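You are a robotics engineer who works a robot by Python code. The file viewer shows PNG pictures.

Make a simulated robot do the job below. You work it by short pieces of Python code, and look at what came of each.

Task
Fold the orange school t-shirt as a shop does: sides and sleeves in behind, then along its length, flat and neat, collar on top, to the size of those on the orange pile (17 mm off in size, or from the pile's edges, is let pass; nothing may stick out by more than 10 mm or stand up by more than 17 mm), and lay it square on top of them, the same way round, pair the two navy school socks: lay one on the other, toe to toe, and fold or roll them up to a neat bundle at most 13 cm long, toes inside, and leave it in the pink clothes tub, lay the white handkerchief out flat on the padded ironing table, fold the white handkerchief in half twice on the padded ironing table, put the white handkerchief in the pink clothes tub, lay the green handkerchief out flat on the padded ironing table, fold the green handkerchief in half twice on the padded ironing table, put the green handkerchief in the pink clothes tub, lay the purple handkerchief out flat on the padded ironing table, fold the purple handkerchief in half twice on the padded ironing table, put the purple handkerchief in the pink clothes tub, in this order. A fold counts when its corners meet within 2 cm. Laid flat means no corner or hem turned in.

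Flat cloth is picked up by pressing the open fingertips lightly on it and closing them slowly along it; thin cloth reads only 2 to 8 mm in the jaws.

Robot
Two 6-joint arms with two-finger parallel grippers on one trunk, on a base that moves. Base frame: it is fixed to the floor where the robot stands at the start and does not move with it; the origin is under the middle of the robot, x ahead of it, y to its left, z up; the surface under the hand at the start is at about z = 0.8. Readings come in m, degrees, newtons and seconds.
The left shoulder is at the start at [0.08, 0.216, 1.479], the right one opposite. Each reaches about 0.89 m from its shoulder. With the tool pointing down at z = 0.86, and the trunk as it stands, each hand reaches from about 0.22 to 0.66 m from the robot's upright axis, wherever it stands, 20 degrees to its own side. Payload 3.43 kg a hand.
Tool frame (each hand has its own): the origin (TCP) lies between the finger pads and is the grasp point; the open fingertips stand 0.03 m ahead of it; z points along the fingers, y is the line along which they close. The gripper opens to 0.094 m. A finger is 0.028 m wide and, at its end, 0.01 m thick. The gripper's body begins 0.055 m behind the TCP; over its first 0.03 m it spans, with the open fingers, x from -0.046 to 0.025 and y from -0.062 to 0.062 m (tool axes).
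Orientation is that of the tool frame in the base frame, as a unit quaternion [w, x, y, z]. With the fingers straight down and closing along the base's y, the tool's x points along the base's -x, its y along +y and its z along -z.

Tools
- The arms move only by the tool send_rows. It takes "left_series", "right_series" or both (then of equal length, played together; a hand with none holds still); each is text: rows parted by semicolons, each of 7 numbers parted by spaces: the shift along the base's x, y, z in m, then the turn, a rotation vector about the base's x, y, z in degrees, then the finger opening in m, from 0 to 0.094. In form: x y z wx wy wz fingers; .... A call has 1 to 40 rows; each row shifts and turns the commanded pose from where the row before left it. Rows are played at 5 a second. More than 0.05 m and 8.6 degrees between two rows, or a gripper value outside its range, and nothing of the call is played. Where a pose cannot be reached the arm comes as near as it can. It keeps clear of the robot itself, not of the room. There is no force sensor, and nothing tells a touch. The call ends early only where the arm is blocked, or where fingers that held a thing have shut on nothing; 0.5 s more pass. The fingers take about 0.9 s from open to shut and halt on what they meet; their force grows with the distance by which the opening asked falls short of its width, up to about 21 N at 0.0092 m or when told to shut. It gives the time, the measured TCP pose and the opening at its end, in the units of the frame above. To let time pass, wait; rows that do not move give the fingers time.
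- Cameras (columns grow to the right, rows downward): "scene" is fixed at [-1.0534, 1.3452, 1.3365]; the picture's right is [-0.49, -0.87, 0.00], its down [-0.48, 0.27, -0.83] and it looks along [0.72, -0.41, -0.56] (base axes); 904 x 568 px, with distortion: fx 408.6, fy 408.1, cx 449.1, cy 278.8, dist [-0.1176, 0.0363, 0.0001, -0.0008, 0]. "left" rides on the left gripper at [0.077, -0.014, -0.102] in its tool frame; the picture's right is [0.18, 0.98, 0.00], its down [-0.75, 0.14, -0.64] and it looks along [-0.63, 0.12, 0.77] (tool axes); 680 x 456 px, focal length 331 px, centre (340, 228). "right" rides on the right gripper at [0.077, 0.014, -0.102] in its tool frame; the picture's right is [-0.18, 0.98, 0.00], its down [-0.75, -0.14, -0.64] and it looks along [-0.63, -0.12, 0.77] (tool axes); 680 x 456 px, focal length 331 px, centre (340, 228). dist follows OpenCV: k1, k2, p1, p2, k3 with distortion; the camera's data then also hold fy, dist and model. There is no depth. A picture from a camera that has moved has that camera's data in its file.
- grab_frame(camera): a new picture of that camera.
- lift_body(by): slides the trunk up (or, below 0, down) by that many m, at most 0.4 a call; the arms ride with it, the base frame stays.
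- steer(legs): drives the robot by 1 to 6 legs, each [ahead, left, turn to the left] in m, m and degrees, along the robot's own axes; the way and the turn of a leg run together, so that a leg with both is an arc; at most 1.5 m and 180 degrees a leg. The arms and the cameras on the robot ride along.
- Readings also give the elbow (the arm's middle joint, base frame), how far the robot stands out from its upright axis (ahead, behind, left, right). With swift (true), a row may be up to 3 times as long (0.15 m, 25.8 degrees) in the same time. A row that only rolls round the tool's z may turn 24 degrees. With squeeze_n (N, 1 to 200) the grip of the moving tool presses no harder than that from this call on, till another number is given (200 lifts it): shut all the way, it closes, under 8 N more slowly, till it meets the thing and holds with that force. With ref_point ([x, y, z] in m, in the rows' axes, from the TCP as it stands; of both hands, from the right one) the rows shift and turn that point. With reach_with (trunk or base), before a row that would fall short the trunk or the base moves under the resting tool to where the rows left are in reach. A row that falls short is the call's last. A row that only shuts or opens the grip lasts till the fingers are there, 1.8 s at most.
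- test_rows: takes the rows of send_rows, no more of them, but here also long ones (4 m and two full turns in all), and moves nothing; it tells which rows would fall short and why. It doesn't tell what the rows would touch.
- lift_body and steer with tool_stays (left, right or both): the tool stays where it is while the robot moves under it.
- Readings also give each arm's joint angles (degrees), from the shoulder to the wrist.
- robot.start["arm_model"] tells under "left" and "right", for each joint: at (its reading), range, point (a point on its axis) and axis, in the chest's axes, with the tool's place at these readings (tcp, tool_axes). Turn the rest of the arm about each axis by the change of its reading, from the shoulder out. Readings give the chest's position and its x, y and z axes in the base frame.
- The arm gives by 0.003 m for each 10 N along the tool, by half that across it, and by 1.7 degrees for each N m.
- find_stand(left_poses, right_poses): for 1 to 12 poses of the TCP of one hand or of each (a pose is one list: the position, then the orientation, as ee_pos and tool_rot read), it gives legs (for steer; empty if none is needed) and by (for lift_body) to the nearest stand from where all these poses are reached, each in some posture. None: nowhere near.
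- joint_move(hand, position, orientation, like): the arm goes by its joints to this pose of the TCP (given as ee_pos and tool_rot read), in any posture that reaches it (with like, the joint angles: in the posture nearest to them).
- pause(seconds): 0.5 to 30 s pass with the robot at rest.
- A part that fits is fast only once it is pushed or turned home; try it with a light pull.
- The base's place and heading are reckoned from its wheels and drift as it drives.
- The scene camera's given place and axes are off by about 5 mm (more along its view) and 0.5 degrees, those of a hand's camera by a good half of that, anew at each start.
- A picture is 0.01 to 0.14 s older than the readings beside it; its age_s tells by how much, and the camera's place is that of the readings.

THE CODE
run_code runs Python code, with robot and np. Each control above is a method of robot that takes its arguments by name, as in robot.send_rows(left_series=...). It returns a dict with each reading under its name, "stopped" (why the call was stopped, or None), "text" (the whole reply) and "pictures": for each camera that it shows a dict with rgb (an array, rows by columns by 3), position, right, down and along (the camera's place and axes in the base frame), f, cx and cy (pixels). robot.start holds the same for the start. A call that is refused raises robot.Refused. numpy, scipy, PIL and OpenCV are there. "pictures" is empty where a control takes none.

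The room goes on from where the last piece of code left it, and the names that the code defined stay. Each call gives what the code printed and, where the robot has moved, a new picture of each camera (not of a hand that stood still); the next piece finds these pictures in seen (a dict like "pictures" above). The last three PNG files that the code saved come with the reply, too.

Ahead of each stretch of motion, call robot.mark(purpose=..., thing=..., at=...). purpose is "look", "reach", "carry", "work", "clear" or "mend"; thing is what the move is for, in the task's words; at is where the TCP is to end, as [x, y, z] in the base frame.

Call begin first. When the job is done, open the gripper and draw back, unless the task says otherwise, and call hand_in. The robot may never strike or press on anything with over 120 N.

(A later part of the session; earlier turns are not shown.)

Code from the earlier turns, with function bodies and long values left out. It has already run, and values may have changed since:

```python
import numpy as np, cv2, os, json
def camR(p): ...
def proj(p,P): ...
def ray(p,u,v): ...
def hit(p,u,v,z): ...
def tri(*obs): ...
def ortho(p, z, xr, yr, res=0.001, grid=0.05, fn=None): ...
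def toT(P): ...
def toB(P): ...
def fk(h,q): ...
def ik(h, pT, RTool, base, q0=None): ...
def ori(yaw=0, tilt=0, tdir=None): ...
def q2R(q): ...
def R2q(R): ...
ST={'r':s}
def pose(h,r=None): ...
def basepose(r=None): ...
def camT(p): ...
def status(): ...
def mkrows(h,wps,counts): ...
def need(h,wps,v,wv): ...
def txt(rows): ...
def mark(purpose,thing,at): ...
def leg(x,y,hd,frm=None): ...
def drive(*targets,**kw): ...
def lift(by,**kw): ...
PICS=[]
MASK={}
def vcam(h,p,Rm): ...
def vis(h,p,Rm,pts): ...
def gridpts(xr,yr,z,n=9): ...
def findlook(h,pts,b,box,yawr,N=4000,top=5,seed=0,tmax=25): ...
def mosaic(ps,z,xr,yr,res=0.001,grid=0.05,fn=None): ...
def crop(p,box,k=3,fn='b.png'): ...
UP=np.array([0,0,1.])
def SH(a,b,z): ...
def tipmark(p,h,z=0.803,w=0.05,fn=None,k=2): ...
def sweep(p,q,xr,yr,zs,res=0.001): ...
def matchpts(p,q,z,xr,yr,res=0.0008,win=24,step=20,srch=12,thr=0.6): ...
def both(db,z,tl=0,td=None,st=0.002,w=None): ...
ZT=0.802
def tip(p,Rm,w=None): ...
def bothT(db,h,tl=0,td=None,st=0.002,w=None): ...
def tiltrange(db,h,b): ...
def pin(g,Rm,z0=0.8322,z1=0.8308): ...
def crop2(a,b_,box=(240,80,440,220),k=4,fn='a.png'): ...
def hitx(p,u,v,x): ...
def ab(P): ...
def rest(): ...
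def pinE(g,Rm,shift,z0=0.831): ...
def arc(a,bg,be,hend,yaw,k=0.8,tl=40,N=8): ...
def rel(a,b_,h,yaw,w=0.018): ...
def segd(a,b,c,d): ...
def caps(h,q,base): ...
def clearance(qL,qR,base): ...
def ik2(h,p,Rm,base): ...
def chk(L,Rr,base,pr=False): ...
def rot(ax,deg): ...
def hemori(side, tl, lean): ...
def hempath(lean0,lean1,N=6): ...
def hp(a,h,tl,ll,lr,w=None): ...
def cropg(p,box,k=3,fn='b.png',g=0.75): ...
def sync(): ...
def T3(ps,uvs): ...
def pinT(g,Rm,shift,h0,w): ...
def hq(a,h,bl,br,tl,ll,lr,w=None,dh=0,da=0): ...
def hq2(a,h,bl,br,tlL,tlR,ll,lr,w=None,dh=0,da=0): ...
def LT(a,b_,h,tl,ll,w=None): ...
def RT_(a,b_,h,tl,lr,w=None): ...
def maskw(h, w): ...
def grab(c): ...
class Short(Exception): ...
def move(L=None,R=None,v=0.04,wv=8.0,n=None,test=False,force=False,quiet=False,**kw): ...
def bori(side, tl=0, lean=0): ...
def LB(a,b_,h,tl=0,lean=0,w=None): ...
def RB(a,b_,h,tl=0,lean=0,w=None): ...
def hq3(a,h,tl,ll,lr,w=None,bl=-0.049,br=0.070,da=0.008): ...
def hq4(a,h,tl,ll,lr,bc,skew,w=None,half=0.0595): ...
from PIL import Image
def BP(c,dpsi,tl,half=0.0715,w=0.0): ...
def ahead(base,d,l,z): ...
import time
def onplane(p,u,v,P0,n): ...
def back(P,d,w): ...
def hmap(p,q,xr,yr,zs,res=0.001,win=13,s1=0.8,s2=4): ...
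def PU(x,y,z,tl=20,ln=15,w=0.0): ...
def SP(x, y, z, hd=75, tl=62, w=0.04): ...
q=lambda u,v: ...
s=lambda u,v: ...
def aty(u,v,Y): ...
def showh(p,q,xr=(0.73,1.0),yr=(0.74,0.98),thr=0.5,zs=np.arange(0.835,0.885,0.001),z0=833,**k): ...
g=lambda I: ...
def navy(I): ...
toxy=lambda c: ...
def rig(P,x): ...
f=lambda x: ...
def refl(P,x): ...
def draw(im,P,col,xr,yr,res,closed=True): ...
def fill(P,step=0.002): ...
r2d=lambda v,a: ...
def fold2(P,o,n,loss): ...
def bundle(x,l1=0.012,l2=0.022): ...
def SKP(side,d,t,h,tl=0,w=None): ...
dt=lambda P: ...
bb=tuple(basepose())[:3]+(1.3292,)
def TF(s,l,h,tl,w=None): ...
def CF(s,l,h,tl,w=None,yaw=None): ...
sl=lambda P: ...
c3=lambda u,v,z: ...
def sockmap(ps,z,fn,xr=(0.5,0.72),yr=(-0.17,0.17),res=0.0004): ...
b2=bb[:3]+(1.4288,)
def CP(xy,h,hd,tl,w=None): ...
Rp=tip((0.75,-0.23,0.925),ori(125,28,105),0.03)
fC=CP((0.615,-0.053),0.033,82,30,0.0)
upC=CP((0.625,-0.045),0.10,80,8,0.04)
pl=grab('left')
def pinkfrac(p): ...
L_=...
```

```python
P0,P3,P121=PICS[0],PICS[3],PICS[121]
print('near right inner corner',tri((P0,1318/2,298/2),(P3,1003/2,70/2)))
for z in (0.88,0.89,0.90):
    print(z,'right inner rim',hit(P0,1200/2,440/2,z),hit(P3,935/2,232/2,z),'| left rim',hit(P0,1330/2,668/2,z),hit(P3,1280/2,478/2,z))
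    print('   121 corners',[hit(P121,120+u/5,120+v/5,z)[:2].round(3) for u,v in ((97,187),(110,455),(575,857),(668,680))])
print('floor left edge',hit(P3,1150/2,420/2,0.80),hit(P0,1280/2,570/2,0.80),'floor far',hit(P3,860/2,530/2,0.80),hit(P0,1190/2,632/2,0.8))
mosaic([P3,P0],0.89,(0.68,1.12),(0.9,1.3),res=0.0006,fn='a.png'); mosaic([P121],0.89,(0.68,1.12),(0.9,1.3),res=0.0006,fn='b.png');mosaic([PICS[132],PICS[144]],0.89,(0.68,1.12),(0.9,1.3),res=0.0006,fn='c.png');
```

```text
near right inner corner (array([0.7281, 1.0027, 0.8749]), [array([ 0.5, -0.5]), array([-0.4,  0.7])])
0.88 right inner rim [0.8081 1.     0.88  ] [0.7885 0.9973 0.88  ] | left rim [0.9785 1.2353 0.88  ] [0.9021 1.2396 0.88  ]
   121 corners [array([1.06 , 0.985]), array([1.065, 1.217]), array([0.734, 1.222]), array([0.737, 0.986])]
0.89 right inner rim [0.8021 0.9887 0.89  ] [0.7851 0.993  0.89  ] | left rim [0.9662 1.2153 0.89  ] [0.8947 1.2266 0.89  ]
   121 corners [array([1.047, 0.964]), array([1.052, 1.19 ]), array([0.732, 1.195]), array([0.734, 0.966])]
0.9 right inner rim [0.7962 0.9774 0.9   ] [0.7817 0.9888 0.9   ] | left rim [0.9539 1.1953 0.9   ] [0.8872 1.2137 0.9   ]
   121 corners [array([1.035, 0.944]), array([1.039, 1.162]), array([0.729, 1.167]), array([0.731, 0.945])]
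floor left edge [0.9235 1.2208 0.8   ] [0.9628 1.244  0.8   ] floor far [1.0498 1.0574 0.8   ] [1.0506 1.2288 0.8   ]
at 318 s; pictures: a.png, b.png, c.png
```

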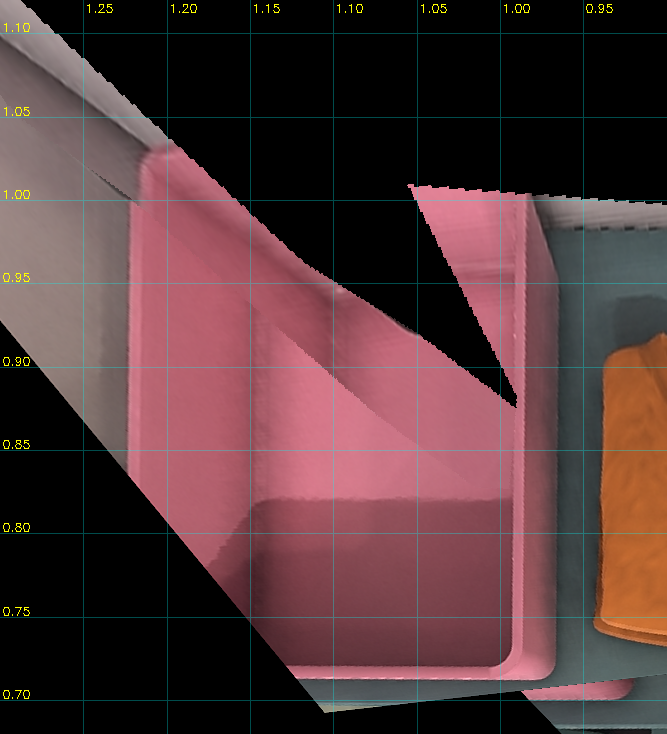

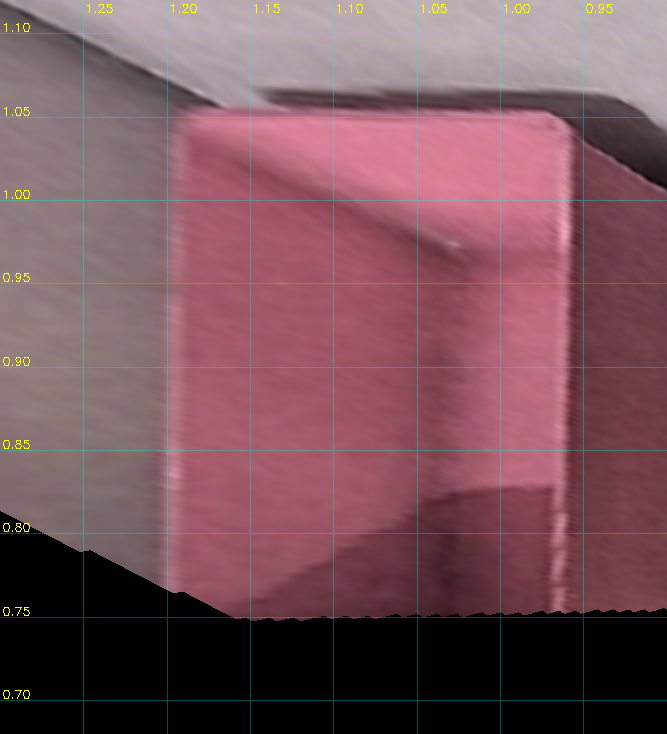

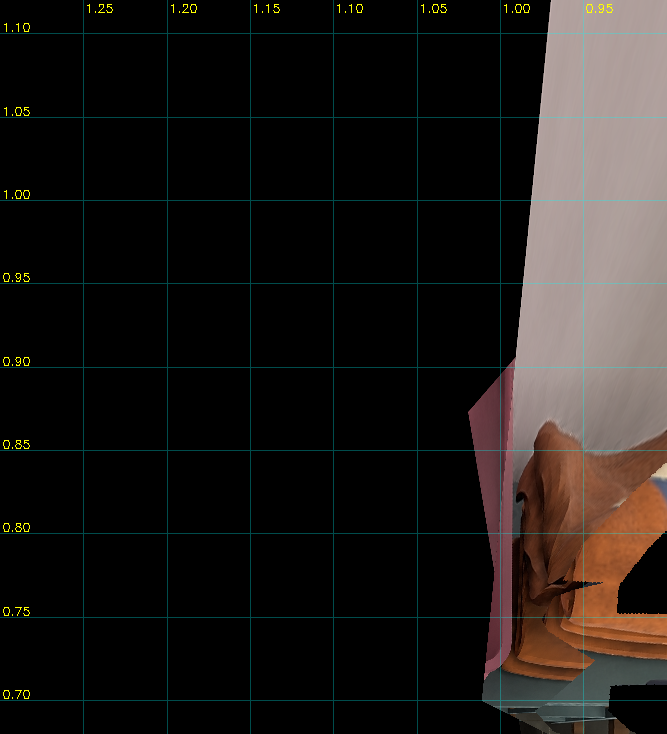

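```python
def EP(g_,h,hd,tl,w,wc=None,yaw=None):
    # g_,h: inner (upper) finger's inner tip edge; the cloth runs toward heading hd; w: true opening, wc: commanded
    Rm=ori(hd-90 if yaw is None else yaw,tl,hd); d=np.array([np.cos(np.radians(hd)),np.sin(np.radians(hd)),0])
    yi=Rm[:,1]*np.sign(Rm[:,1]@d)
    return tip(np.r_[g_,ZT+h]-yi*w/2,Rm,w if wc is None else wc)
gB=np.array([0.614,-0.038])
PB=[EP(gB,0.06,82,11,0.058),EP(gB,0.013,82,11,0.058),EP(gB,0.012,82,18,0.03),EP(gB,0.012,82,26,0.012,0.0)]
up1=EP(gB+[0.02,0.06],0.15,85,25,0.012,0.0)
for cz in (1.4288,1.40): print(chk(PB+[up1],[Rp]*5,bb[:3]+(cz,)))
Ltub=[EP((0.80,1.16),0.16,88,30,0.012),EP((0.80,1.15),0.015,88,32,0.012)]
for base in ((0.19,0.75,0),(0.19,0.70,0),(0.19,0.80,0),(0.15,0.70,15)):
  for cz in (1.4288,1.40):
    Rr=tip(ahead(base,0.57,-0.23,0.925),ori(125+base[2],28,105+base[2]))
    print(base,cz,chk(Ltub,[Rr]*2,base+(cz,)))
```

```text
[(0, 0, 97), (0, 0, 114), (0, 0, 106), (0, 0, 94), (20, 0, 128)]
[(0, 0, 93), (0, 0, 105), (0, 0, 96), (0, 0, 83), (35, 0, 133)]
(0.19, 0.75, 0) 1.4288 [(0, 0, 327), (0, 0, 327)]
(0.19, 0.75, 0) 1.4 [(0, 0, 327), (0, 0, 327)]
(0.19, 0.7, 0) 1.4288 [(0, 0, 327), (0, 0, 327)]
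(0.19, 0.7, 0) 1.4 [(0, 0, 327), (0, 0, 327)]
(0.19, 0.8, 0) 1.4288 [(0, 0, 327), (0, 0, 327)]
(0.19, 0.8, 0) 1.4 [(0, 0, 327), (0, 0, 327)]
(0.15, 0.7, 15) 1.4288 [(3, 0, 326), (53, 0, 326)]
(0.15, 0.7, 15) 1.4 [(0, 0, 326), (41, 0, 326)]
at 318 s; pictures: none, as the robot has not moved
```

```python
mark('reach','navy school socks',PB[1][0])
move(L=[PB[0],PB[1]],n=[2,4])
A1=grab('left')
Image.fromarray(g(cv2.resize(A1['rgb'][0:260,180:520],None,fx=3,fy=3,interpolation=cv2.INTER_CUBIC))).save('a.png')
```

```text
left tip [ 0.6105 -0.0669  0.8104] err mm [ 0.4 -0.6  1. ] deg 0.3 w 0.0584 t 319.9
at 320 s; pictures: scene, left, a.png
```

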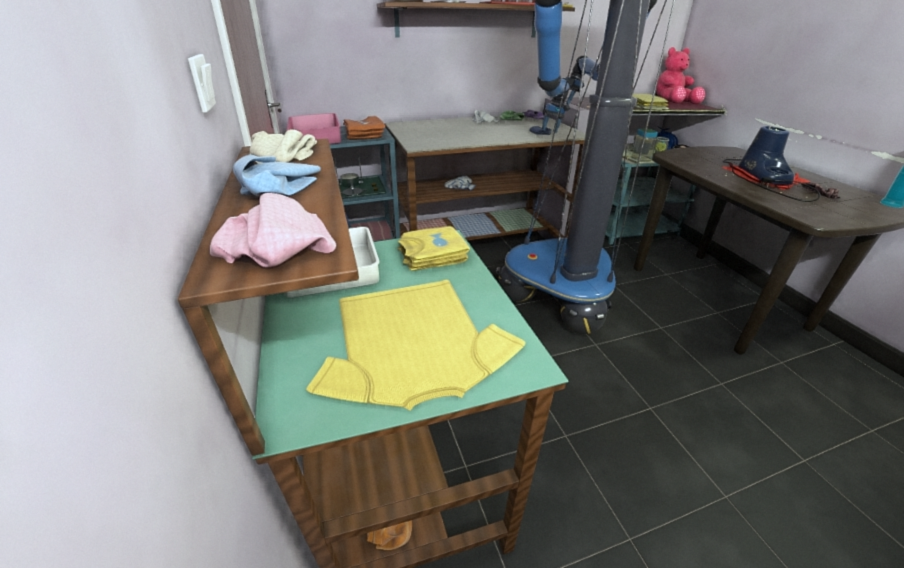

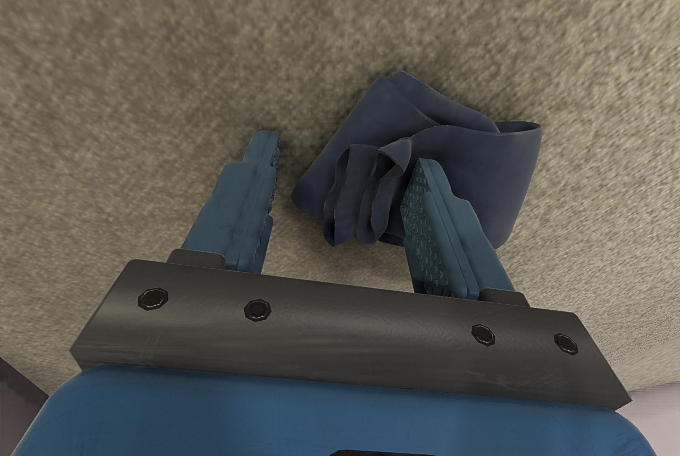

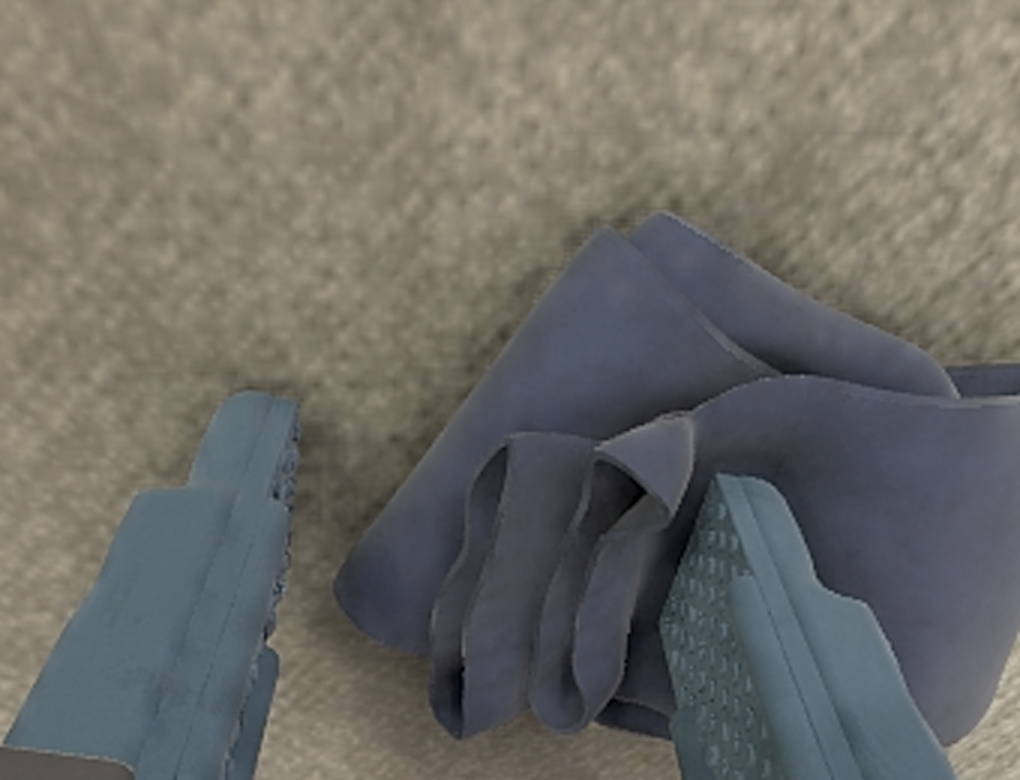

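```python
move(L=[EP(gB,0.0105,82,17,0.03),EP(gB,0.0105,82,25,0.010,0.0),(None,None,0.0)],n=[4,4,1])
A1=grab('left')
mark('carry','navy school socks',Ltub[1][0])
move(L=[EP(gB+[0.003,0.01],0.06,83,22,0.010,0.0)],v=0.015)
pl=grab('left'); pr=grab('right')
Image.fromarray(g(cv2.resize(np.hstack([A1['rgb'][0:260,220:520],pl['rgb'][0:260,220:520]]),None,fx=2.5,fy=2.5,interpolation=cv2.INTER_CUBIC))).save('a.png')
```

```text
left tip [ 0.6151 -0.0444  0.8126] err mm [ 1.6 -1.8  2.2] deg 0.3 w 0.0106 t 322.2
left tip [ 0.6169 -0.0333  0.8612] err mm [ 0.4 -0.7  1.1] deg 0.1 w 0.0104 t 323.4
at 323 s; pictures: scene, left, a.png
```

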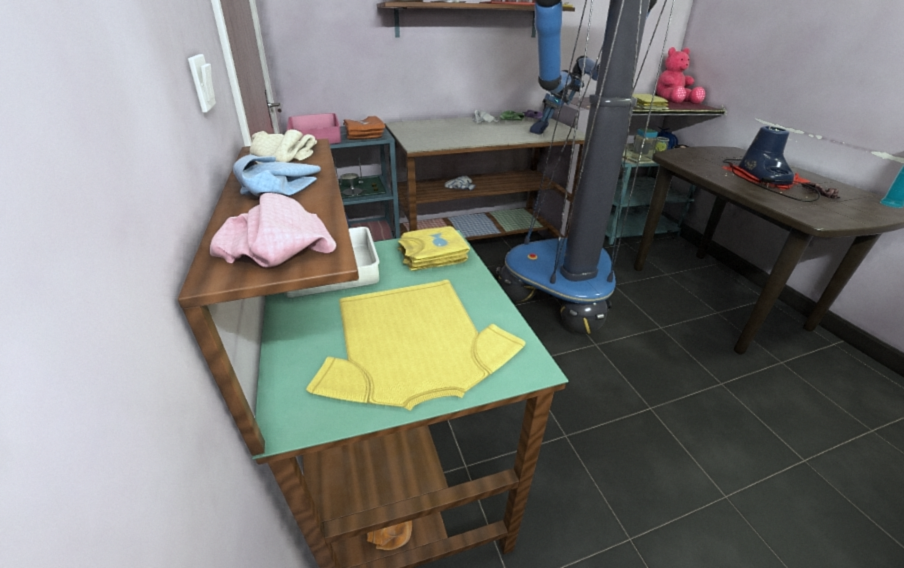

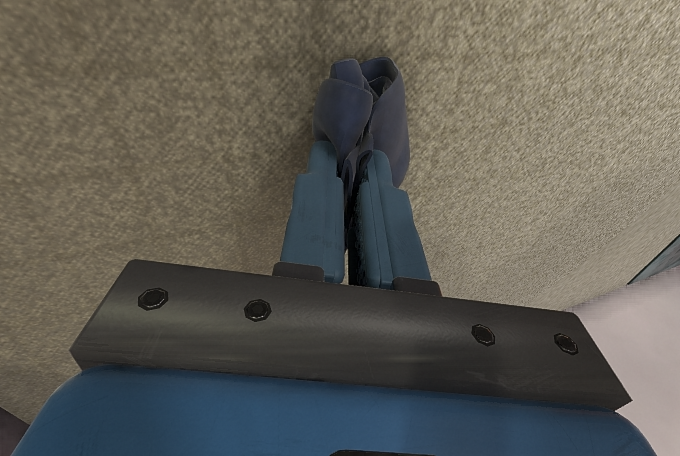

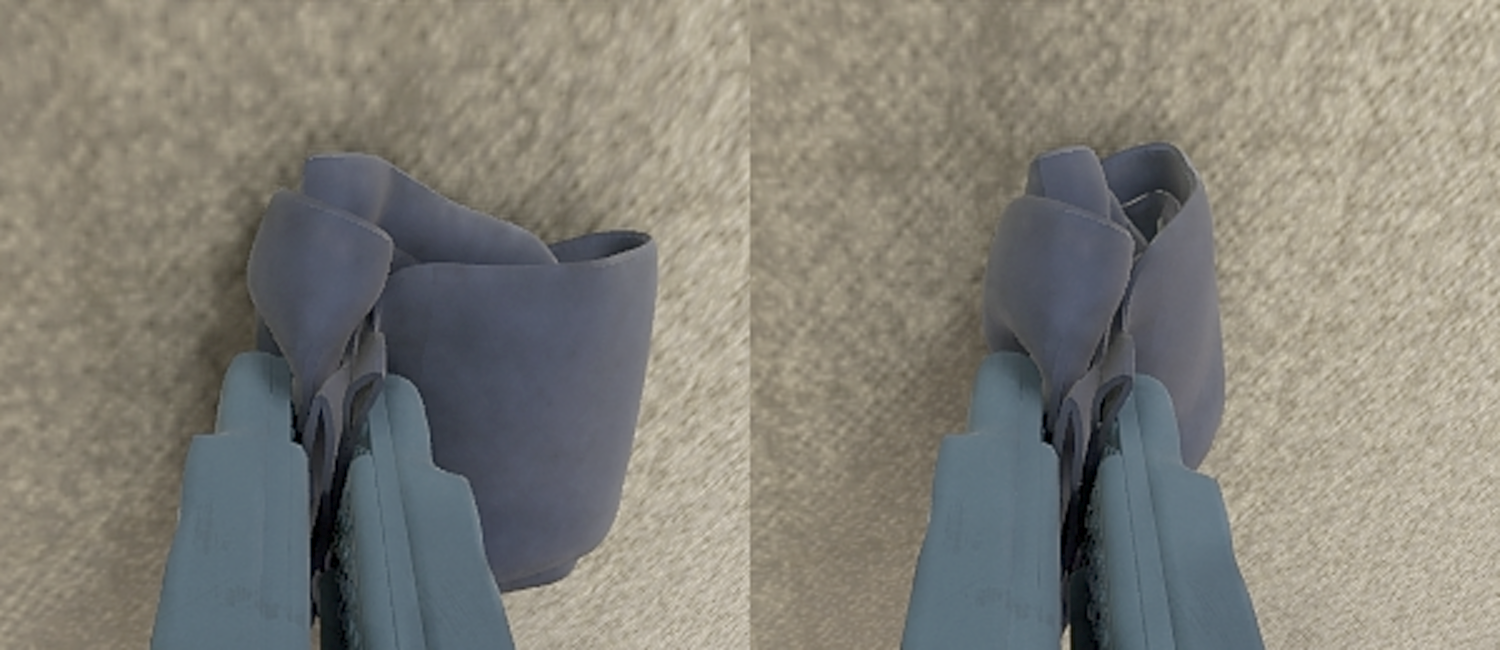

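```python
TB=(0.172,0.72,0)
print(chk([EP((0.80,1.15),0.015,88,35,0.01),EP((0.80,1.15),0.015,88,45,0.01),EP((0.80,1.13),0.19,88,30,0.01)],[tip(ahead(TB,0.57,-0.23,0.925),ori(125,28,105))]*3,TB+(1.4288,)))
rel=np.array([0.80-TB[0],1.12-TB[1]]); cpos=ahead(bb,rel[0],rel[1],0)[:2]
move(L=[EP((0.67,0.10),0.13,84,22,0.01,0.0),EP(cpos,0.19,87,30,0.01,0.0)],v=0.04)
drive(TB)
time.sleep(1.0)
pl=grab('left'); pr=grab('right')
print(ST['r']['left_width'])
mosaic([pl],0.879,(0.68,1.12),(0.9,1.35),res=0.0006,fn='a.png');
```

```text
[(6, 0, 327), (15, 0, 327), (0, 0, 327)]
left tip [0.8151 0.3929 0.9906] err mm [0.5 0.1 1.2] deg 0.4 w 0.0104 t 326.6
left [0.8018 1.0842 1.0165] z-axis [ 0.025  0.5   -0.866] yaw -3.0 w 0.0102 q [6.6, 33.6, 0.0, 71.5, -29.9, -98.6, -15.4]
right [0.7441 0.4633 0.9513] z-axis [-0.123  0.454 -0.882] yaw 122.8 w 0.0294 q [12.8, 30.2, 0.0, 66.2, 25.9, -108.7, -132.5]
base [ 0.1711  0.7077 -0.4     1.4288] t 331.0 stopped None
0.0102
at 332 s; pictures: scene, right, left, a.png
```

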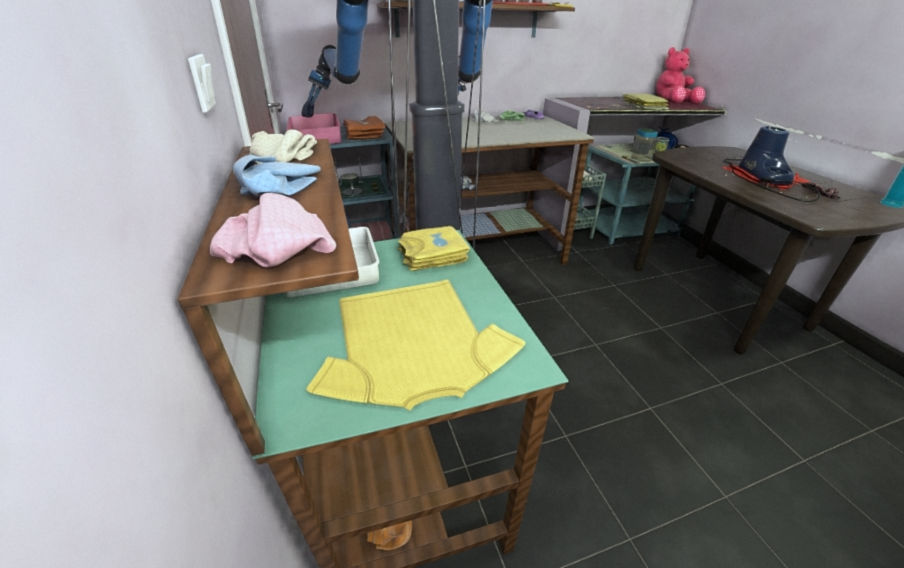

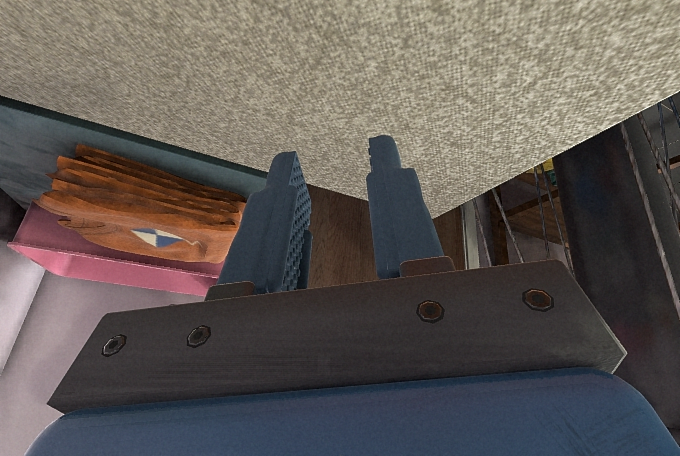

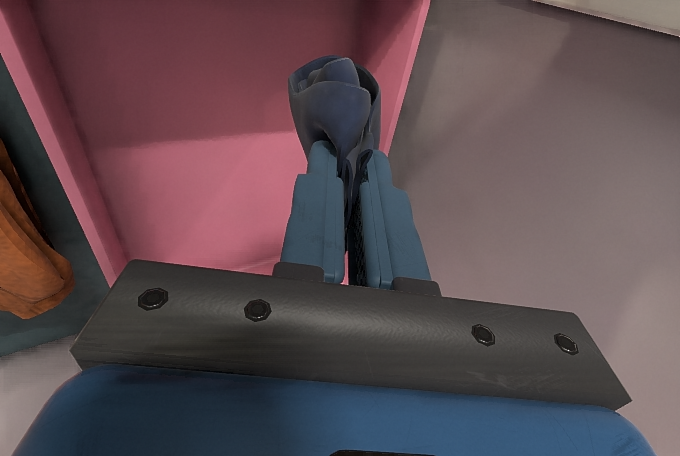

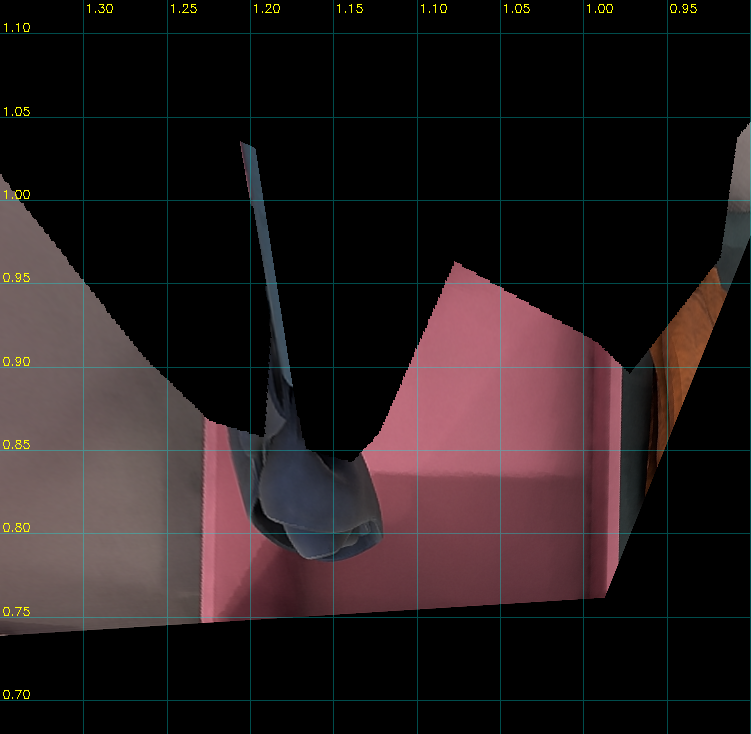

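```python
lift(-0.04)
gT=np.array([0.797,1.138])
PT=[EP((0.797,1.165),0.075,88,44,0.01,0.0),EP((0.797,1.158),0.052,88,44,0.01,0.0),EP((0.797,1.146),0.032,88,38,0.01,0.0),EP(gT,0.014,88,33,0.01,0.0)]
move(L=PT,v=0.02)
pl=grab('left')
```

```text
left [0.8013 1.0857 0.9773] z-axis [ 0.025  0.498 -0.867] yaw -3.0 w 0.0102 q [6.6, 33.7, 0.0, 71.5, -29.9, -98.7, -15.4]
right [0.7432 0.4645 0.9121] z-axis [-0.123  0.454 -0.883] yaw 122.9 w 0.0294 q [12.8, 30.2, 0.0, 66.4, 25.9, -108.8, -132.5]
base [ 0.17    0.7096 -0.4     1.3884] t 332.9 stopped None
left tip [0.7974 1.1337 0.8162] err mm [ 0.4 -0.3  2.8] deg 0.7 w 0.0104 t 335.7
at 336 s; pictures: scene, right, left
```

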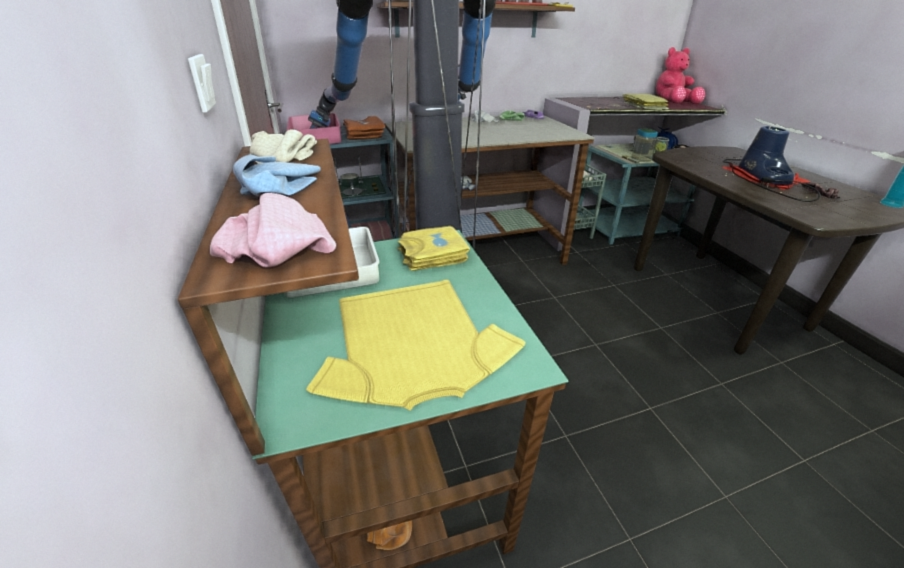

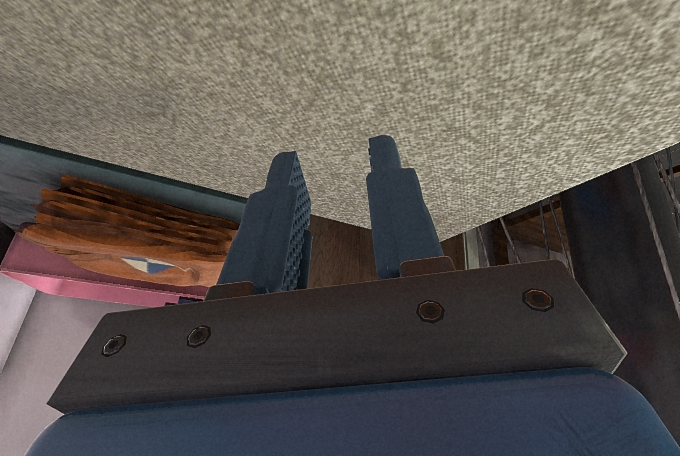

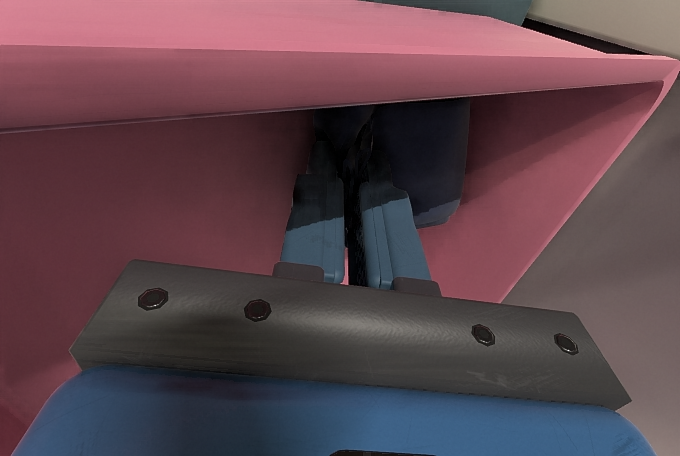

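```python
mark('clear','navy school socks',(0.82,1.06,1.0))
move(L=[EP(gT+[0,0.002],0.026,88,30,0.028),EP(gT+[0,-0.012],0.055,88,28,0.036),EP((0.825,1.11),0.12,88,14,0.04),EP((0.85,1.085),0.17,88,4,0.04)],n=[2,3,3,2])
pl=grab('left'); pr=grab('right')
im=mosaic([pl],0.825,(0.70,1.08),(0.95,1.27),res=0.0004); Image.fromarray(g(im)).save('a.png')
```

```text
left tip [0.8498 1.0651 0.9697] err mm [ 0.4 -0.  -0.9] deg 0.3 w 0.0406 t 338.2
at 338 s; pictures: scene, left, a.png
```

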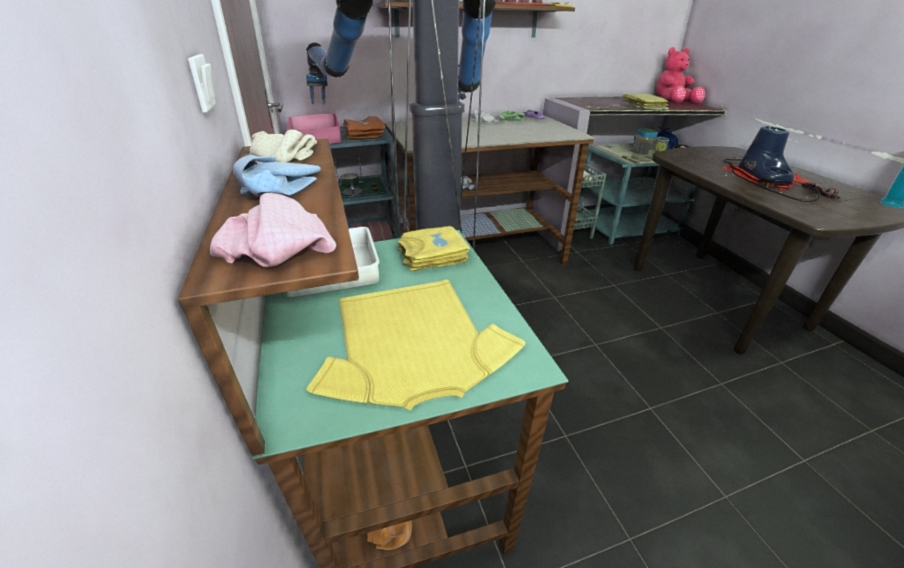

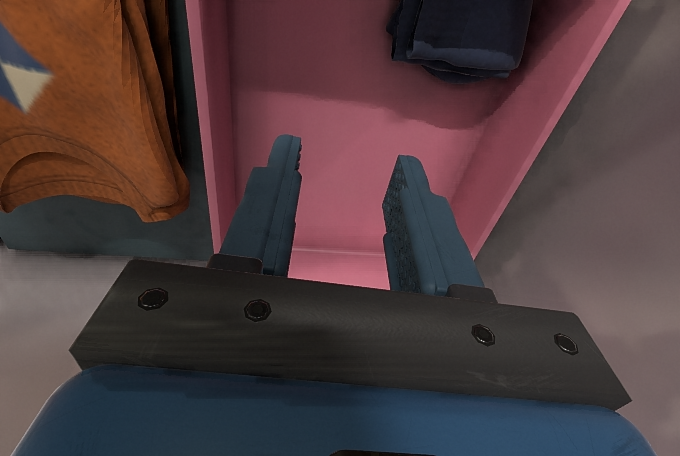

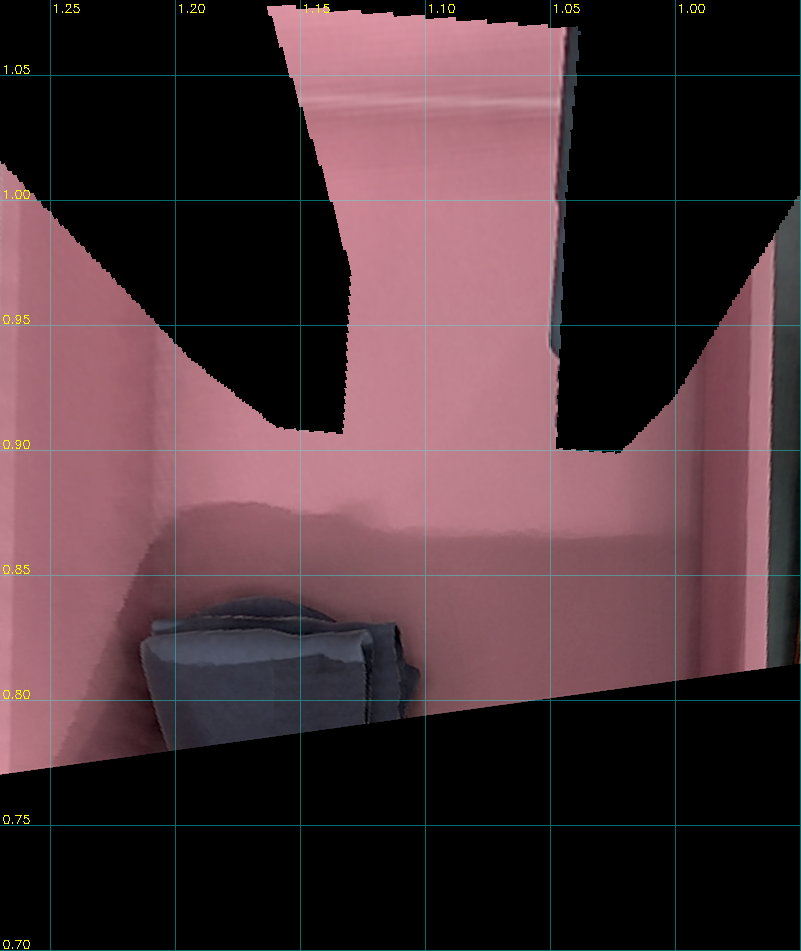

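```python
def views(c,r=0.09,minf=0.6,i0=0):
    pts=np.array([(c[0]+x,c[1]+y,0.82) for x in np.linspace(-r,r,5) for y in np.linspace(-r,r,5)]); out=[]
    for i,p in enumerate(PICS):
        if p['name']=='scene' or i<i0: continue
        uv=proj(p,pts); u=uv[:,0].round().astype(int); v=uv[:,1].round().astype(int); d=(pts-p['position'])@p['along']
        ok=(u>0)&(u<679)&(v>0)&(v<455)&(d>0); m=p.get('mask',MASK[p['name']]); o=np.zeros(len(pts),bool); o[ok]=m[v[ok],u[ok]]>0
        dd=np.r_[c,0.82]-p['position']
        if o.mean()>minf: out.append((i,p['name'],round(float(o.mean()),2),round(float(np.linalg.norm(dd)),2),int(np.degrees(np.arcsin(-dd[2]/np.linalg.norm(dd)))),int(np.degrees(np.arctan2(dd[1],dd[0])))))
    return out
def upview(p,c,size=0.3,px=600,gam=0.8):
    # virtual upright camera at p, aimed at c
    c=np.array(c,float); o=np.array(p['position']); a=c-o; D=np.linalg.norm(a); a/=D; r_=np.cross(a,UP); r_/=np.linalg.norm(r_); d=np.cross(a,r_)
    s=np.linspace(-size/2,size/2,px); G=c+s[None,:,None]*r_+s[:,None,None]*d; uv=proj(p,G).astype(np.float32)
    im=cv2.remap(np.ascontiguousarray(p['rgb']),uv[...,0],uv[...,1],cv2.INTER_CUBIC)
    return (255*(im/255.)**gam).astype(np.uint8),G
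V=views((0.97,0.16),0.07,0.5); print(V)
```

```text
[(1, 'right', 0.52, 0.44, 40, -21), (102, 'left', 0.64, 0.61, 24, -28), (173, 'left', 0.8, 0.48, 12, -2), (174, 'right', 0.88, 0.63, 10, 36), (176, 'left', 0.56, 0.52, 25, -3), (177, 'right', 0.84, 0.65, 19, 37), (178, 'left', 0.52, 0.5, 22, -15), (182, 'left', 0.52, 0.55, 32, -15), (184, 'left', 0.52, 0.55, 32, -15), (186, 'left', 0.52, 0.55, 32, -15), (188, 'left', 0.52, 0.55, 32, -15), (189, 'right', 0.96, 0.57, 18, 71), (193, 'right', 0.96, 0.57, 18, 71), (195, 'right', 0.96, 0.57, 18, 71), (197, 'right', 0.96, 0.57, 18, 71), (201, 'right', 0.96, 0.57, 18, 71)]
at 338 s; pictures: none, as the robot has not moved
```

```python
ids=[1,102,176,182,177,163]
ims=[upview(PICS[i],(0.975,0.16,0.82),0.26,520)[0] for i in ids]
Image.fromarray(np.vstack([np.hstack(ims[:3]),np.hstack(ims[3:])])).save('a.png')
```

```text
at 338 s; pictures: a.png
```

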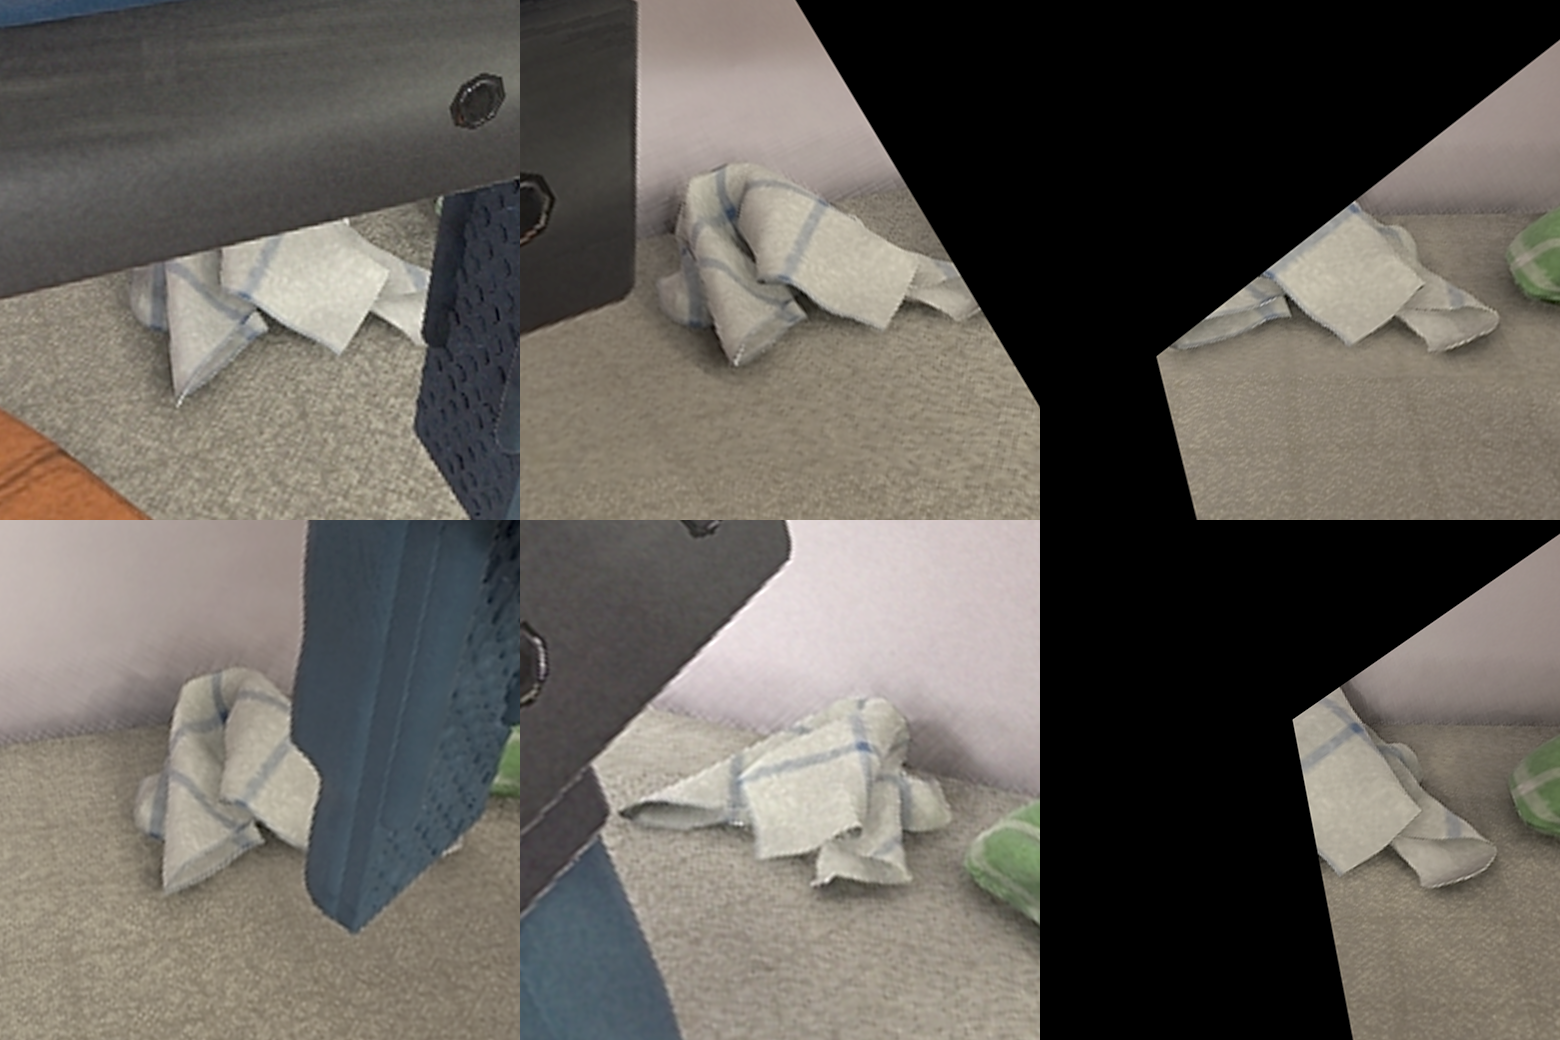

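```python
WB=(0.205,0.17,0); cz=1.3884
pts=np.array([(x,y,z) for x in np.linspace(0.9,1.06,5) for y in np.linspace(0.06,0.25,5) for z in (0.805,0.85)])
for d,l,z,tl,yw in ((0.66,0.13,0.97,20,0),(0.68,0.13,0.97,20,15),(0.68,0.13,0.97,25,20),(0.70,0.12,0.96,25,20),(0.68,0.12,0.95,30,20)):
    Lr=tip(ahead(WB,d,l,z),ori(-yw,tl),0.03); Rr=tip(ahead(WB,d,-l,z),ori(yw,tl),0.03)
    print(d,l,z,tl,yw,vis('left',Lr[0],Lr[1],pts).mean(),vis('right',Rr[0],Rr[1],pts).mean(),chk([Lr],[Rr],WB+(cz,)),vcam('left',Lr[0],Lr[1])['position'])
```

```text
0.66 0.13 0.97 20 0 0.8 0.82 [(0, 0, 106)] [0.7482 0.2849 1.0667]
0.68 0.13 0.97 20 15 0.82 0.82 [(0, 0, 122)] [0.7682 0.3157 1.0667]
0.68 0.13 0.97 25 20 0.82 0.84 [(0, 0, 135)] [0.7625 0.3285 1.0562]
0.7 0.12 0.96 25 20 0.8 0.8 [(0, 0, 115)] [0.7825 0.3185 1.0462]
0.68 0.12 0.95 30 20 0.82 0.86 [(0, 0, 121)] [0.7559 0.3209 1.025 ]
at 338 s; pictures: none, as the robot has not moved
```

```python
def ready(base,d=0.68,l=0.13,z=0.97,tl=25,yw=20,w=0.03):
    return tip(ahead(base,d,l,z),ori(base[2]-yw,tl),w),tip(ahead(base,d,-l,z),ori(base[2]+yw,tl),w)
bb=tuple(basepose())[:3]
mark('reach','white handkerchief',(0.87,0.17,1.0))
Lr,Rr=ready(bb)
move(L=[Lr],R=[Rr],wv=8.4)
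drive(WB)
time.sleep(1.2)
pl=grab('left'); pr=grab('right')
def show2(pl,pr,c,size=0.28,px=800,fn='a.png'):
    a,GL=upview(pl,c,size,px); b,GR=upview(pr,c,size,px); Image.fromarray(np.hstack([a,b])).save(fn)
    globals()['UV']=(pl,GL,pr,GR,px)
def U(x,y):
    pl,GL,pr,GR,px=UV; p,G=(pl,GL) if x<px else (pr,GR); uv=proj(p,G[int(round(y)),int(round(x))%px]); return (p,uv[0],uv[1])
show2(pl,pr,(0.975,0.16,0.82))
```

```text
left tip [0.8518 0.835  0.968 ] err mm [ 0.4 -0.  -2. ] deg 0.1 w 0.0306 t 341.3
right tip [0.8515 0.5754 0.9711] err mm [1.8 0.3 1. ] deg 0.4 w 0.0294 t 341.3
left [0.8706 0.3046 0.9957] z-axis [ 0.397 -0.149 -0.906] yaw -20.5 w 0.0306 q [-5.7, 28.2, 0.0, 85.7, 6.1, -89.5, -13.1]
right [0.8695 0.0355 0.9973] z-axis [ 0.402  0.143 -0.905] yaw 19.5 w 0.0294 q [-5.8, 28.4, 0.0, 85.7, 6.0, -89.6, -12.8]
base [ 0.2014  0.174  -0.5     1.3884] t 345.0 stopped None
at 345 s; pictures: scene, right, left, a.png
```

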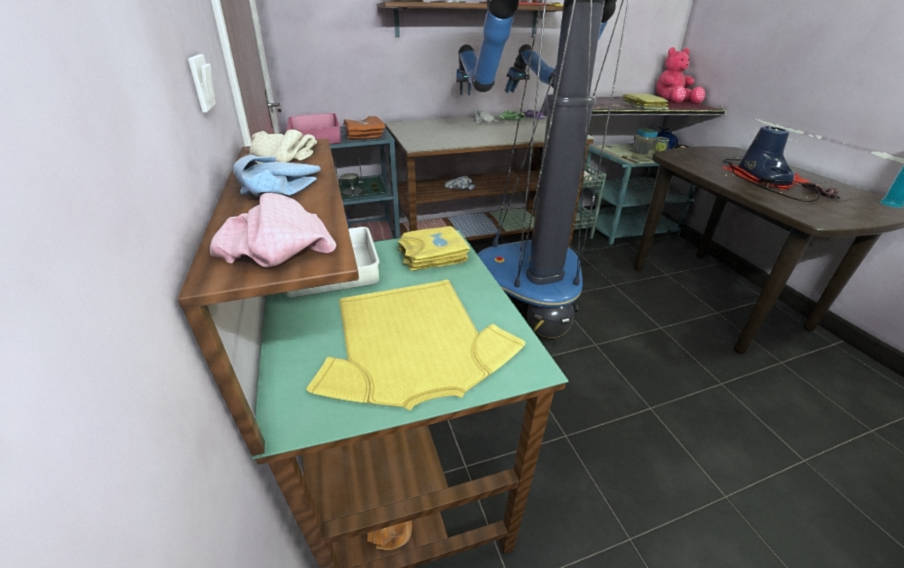

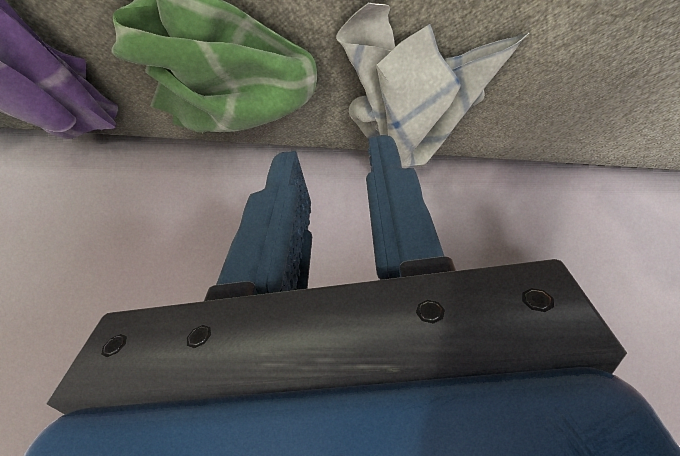

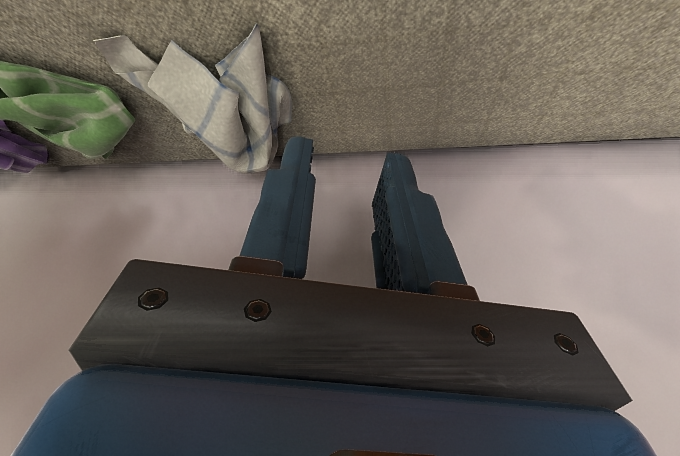

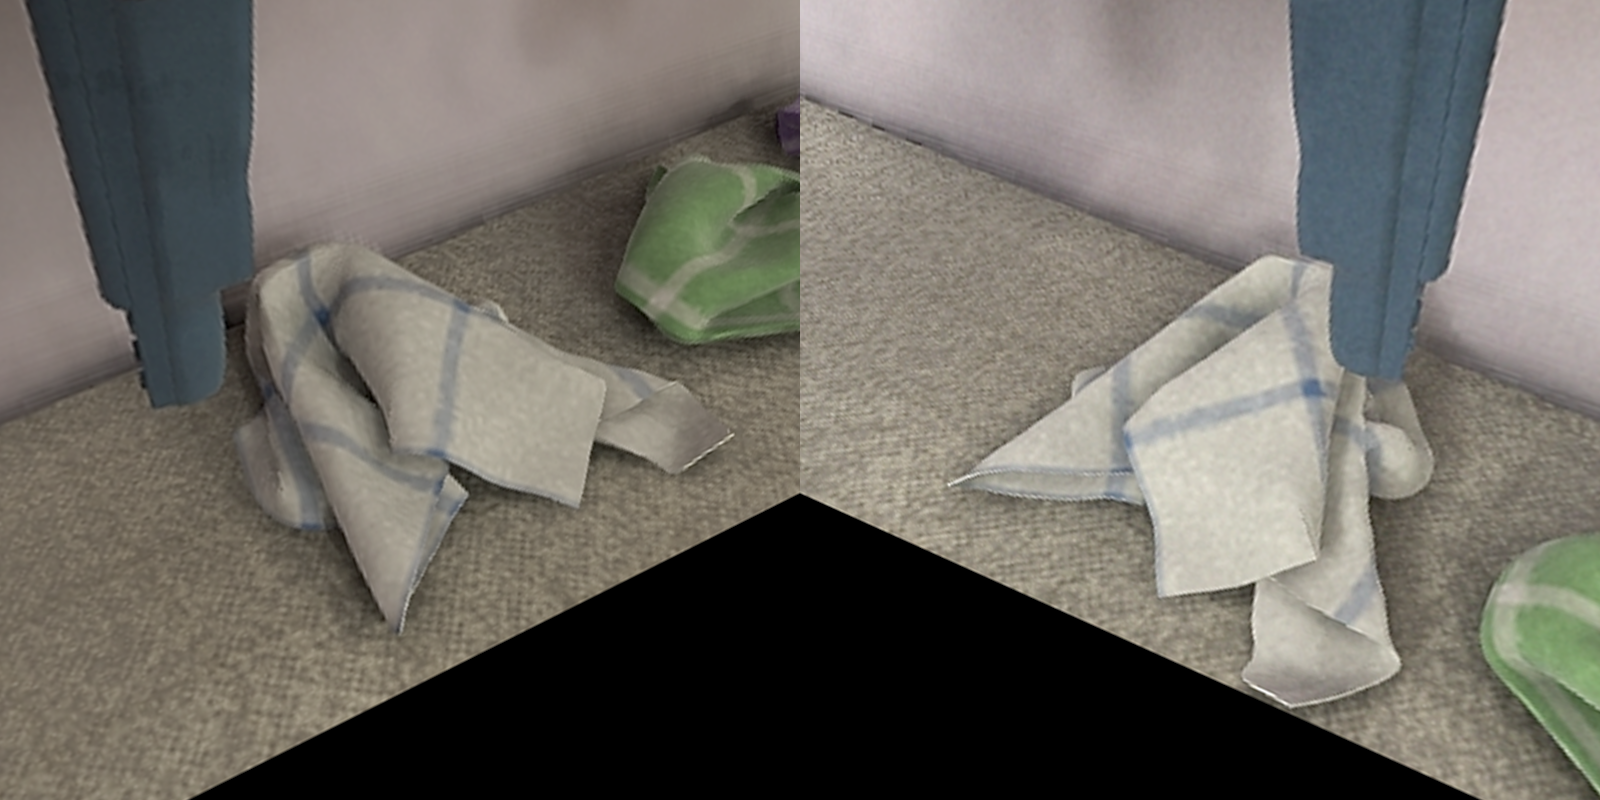

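```python
for nm,a,b in (('C1',(578,507),(1160,597)),('C1 edge2 end',(605,380),(1316,558)),('cross',(462,308),(1312,386)),('edge line',(438,455),(1129,440)),('C3',(402,633),(948,485)),('C2a',(680,472),(1244,681)),('C2b',(735,433),(1292,707)),('C2c',(678,381),(1398,662)),('top',(335,245),(1275,256))):
    X,e=tri(U(*a),U(*b)); print(nm,X,e[0])
show2(pl,pr,(0.94,0.16,0.815),0.19,800,'a.png')
```

```text
C1 [0.9123 0.1316 0.798 ] [-0.3 -0.8]
C1 edge2 end [0.9396 0.0925 0.8166] [-0.2 -0.6]
cross [0.9859 0.1225 0.8368] [0.  0.2]
edge line [0.9447 0.1678 0.8203] [-0.  -0.1]
C3 [0.9043 0.2148 0.8059] [-0.1 -0.6]
C2a [0.9007 0.0929 0.8   ] [-0.4 -0.8]
C2b [0.8947 0.074  0.8121] [-0.4 -0.9]
C2c [0.9306 0.0584 0.8034] [-0.7 -1.8]
top [1.0159 0.1559 0.8602] [-0.1 -1.1]
at 345 s; pictures: a.png
```

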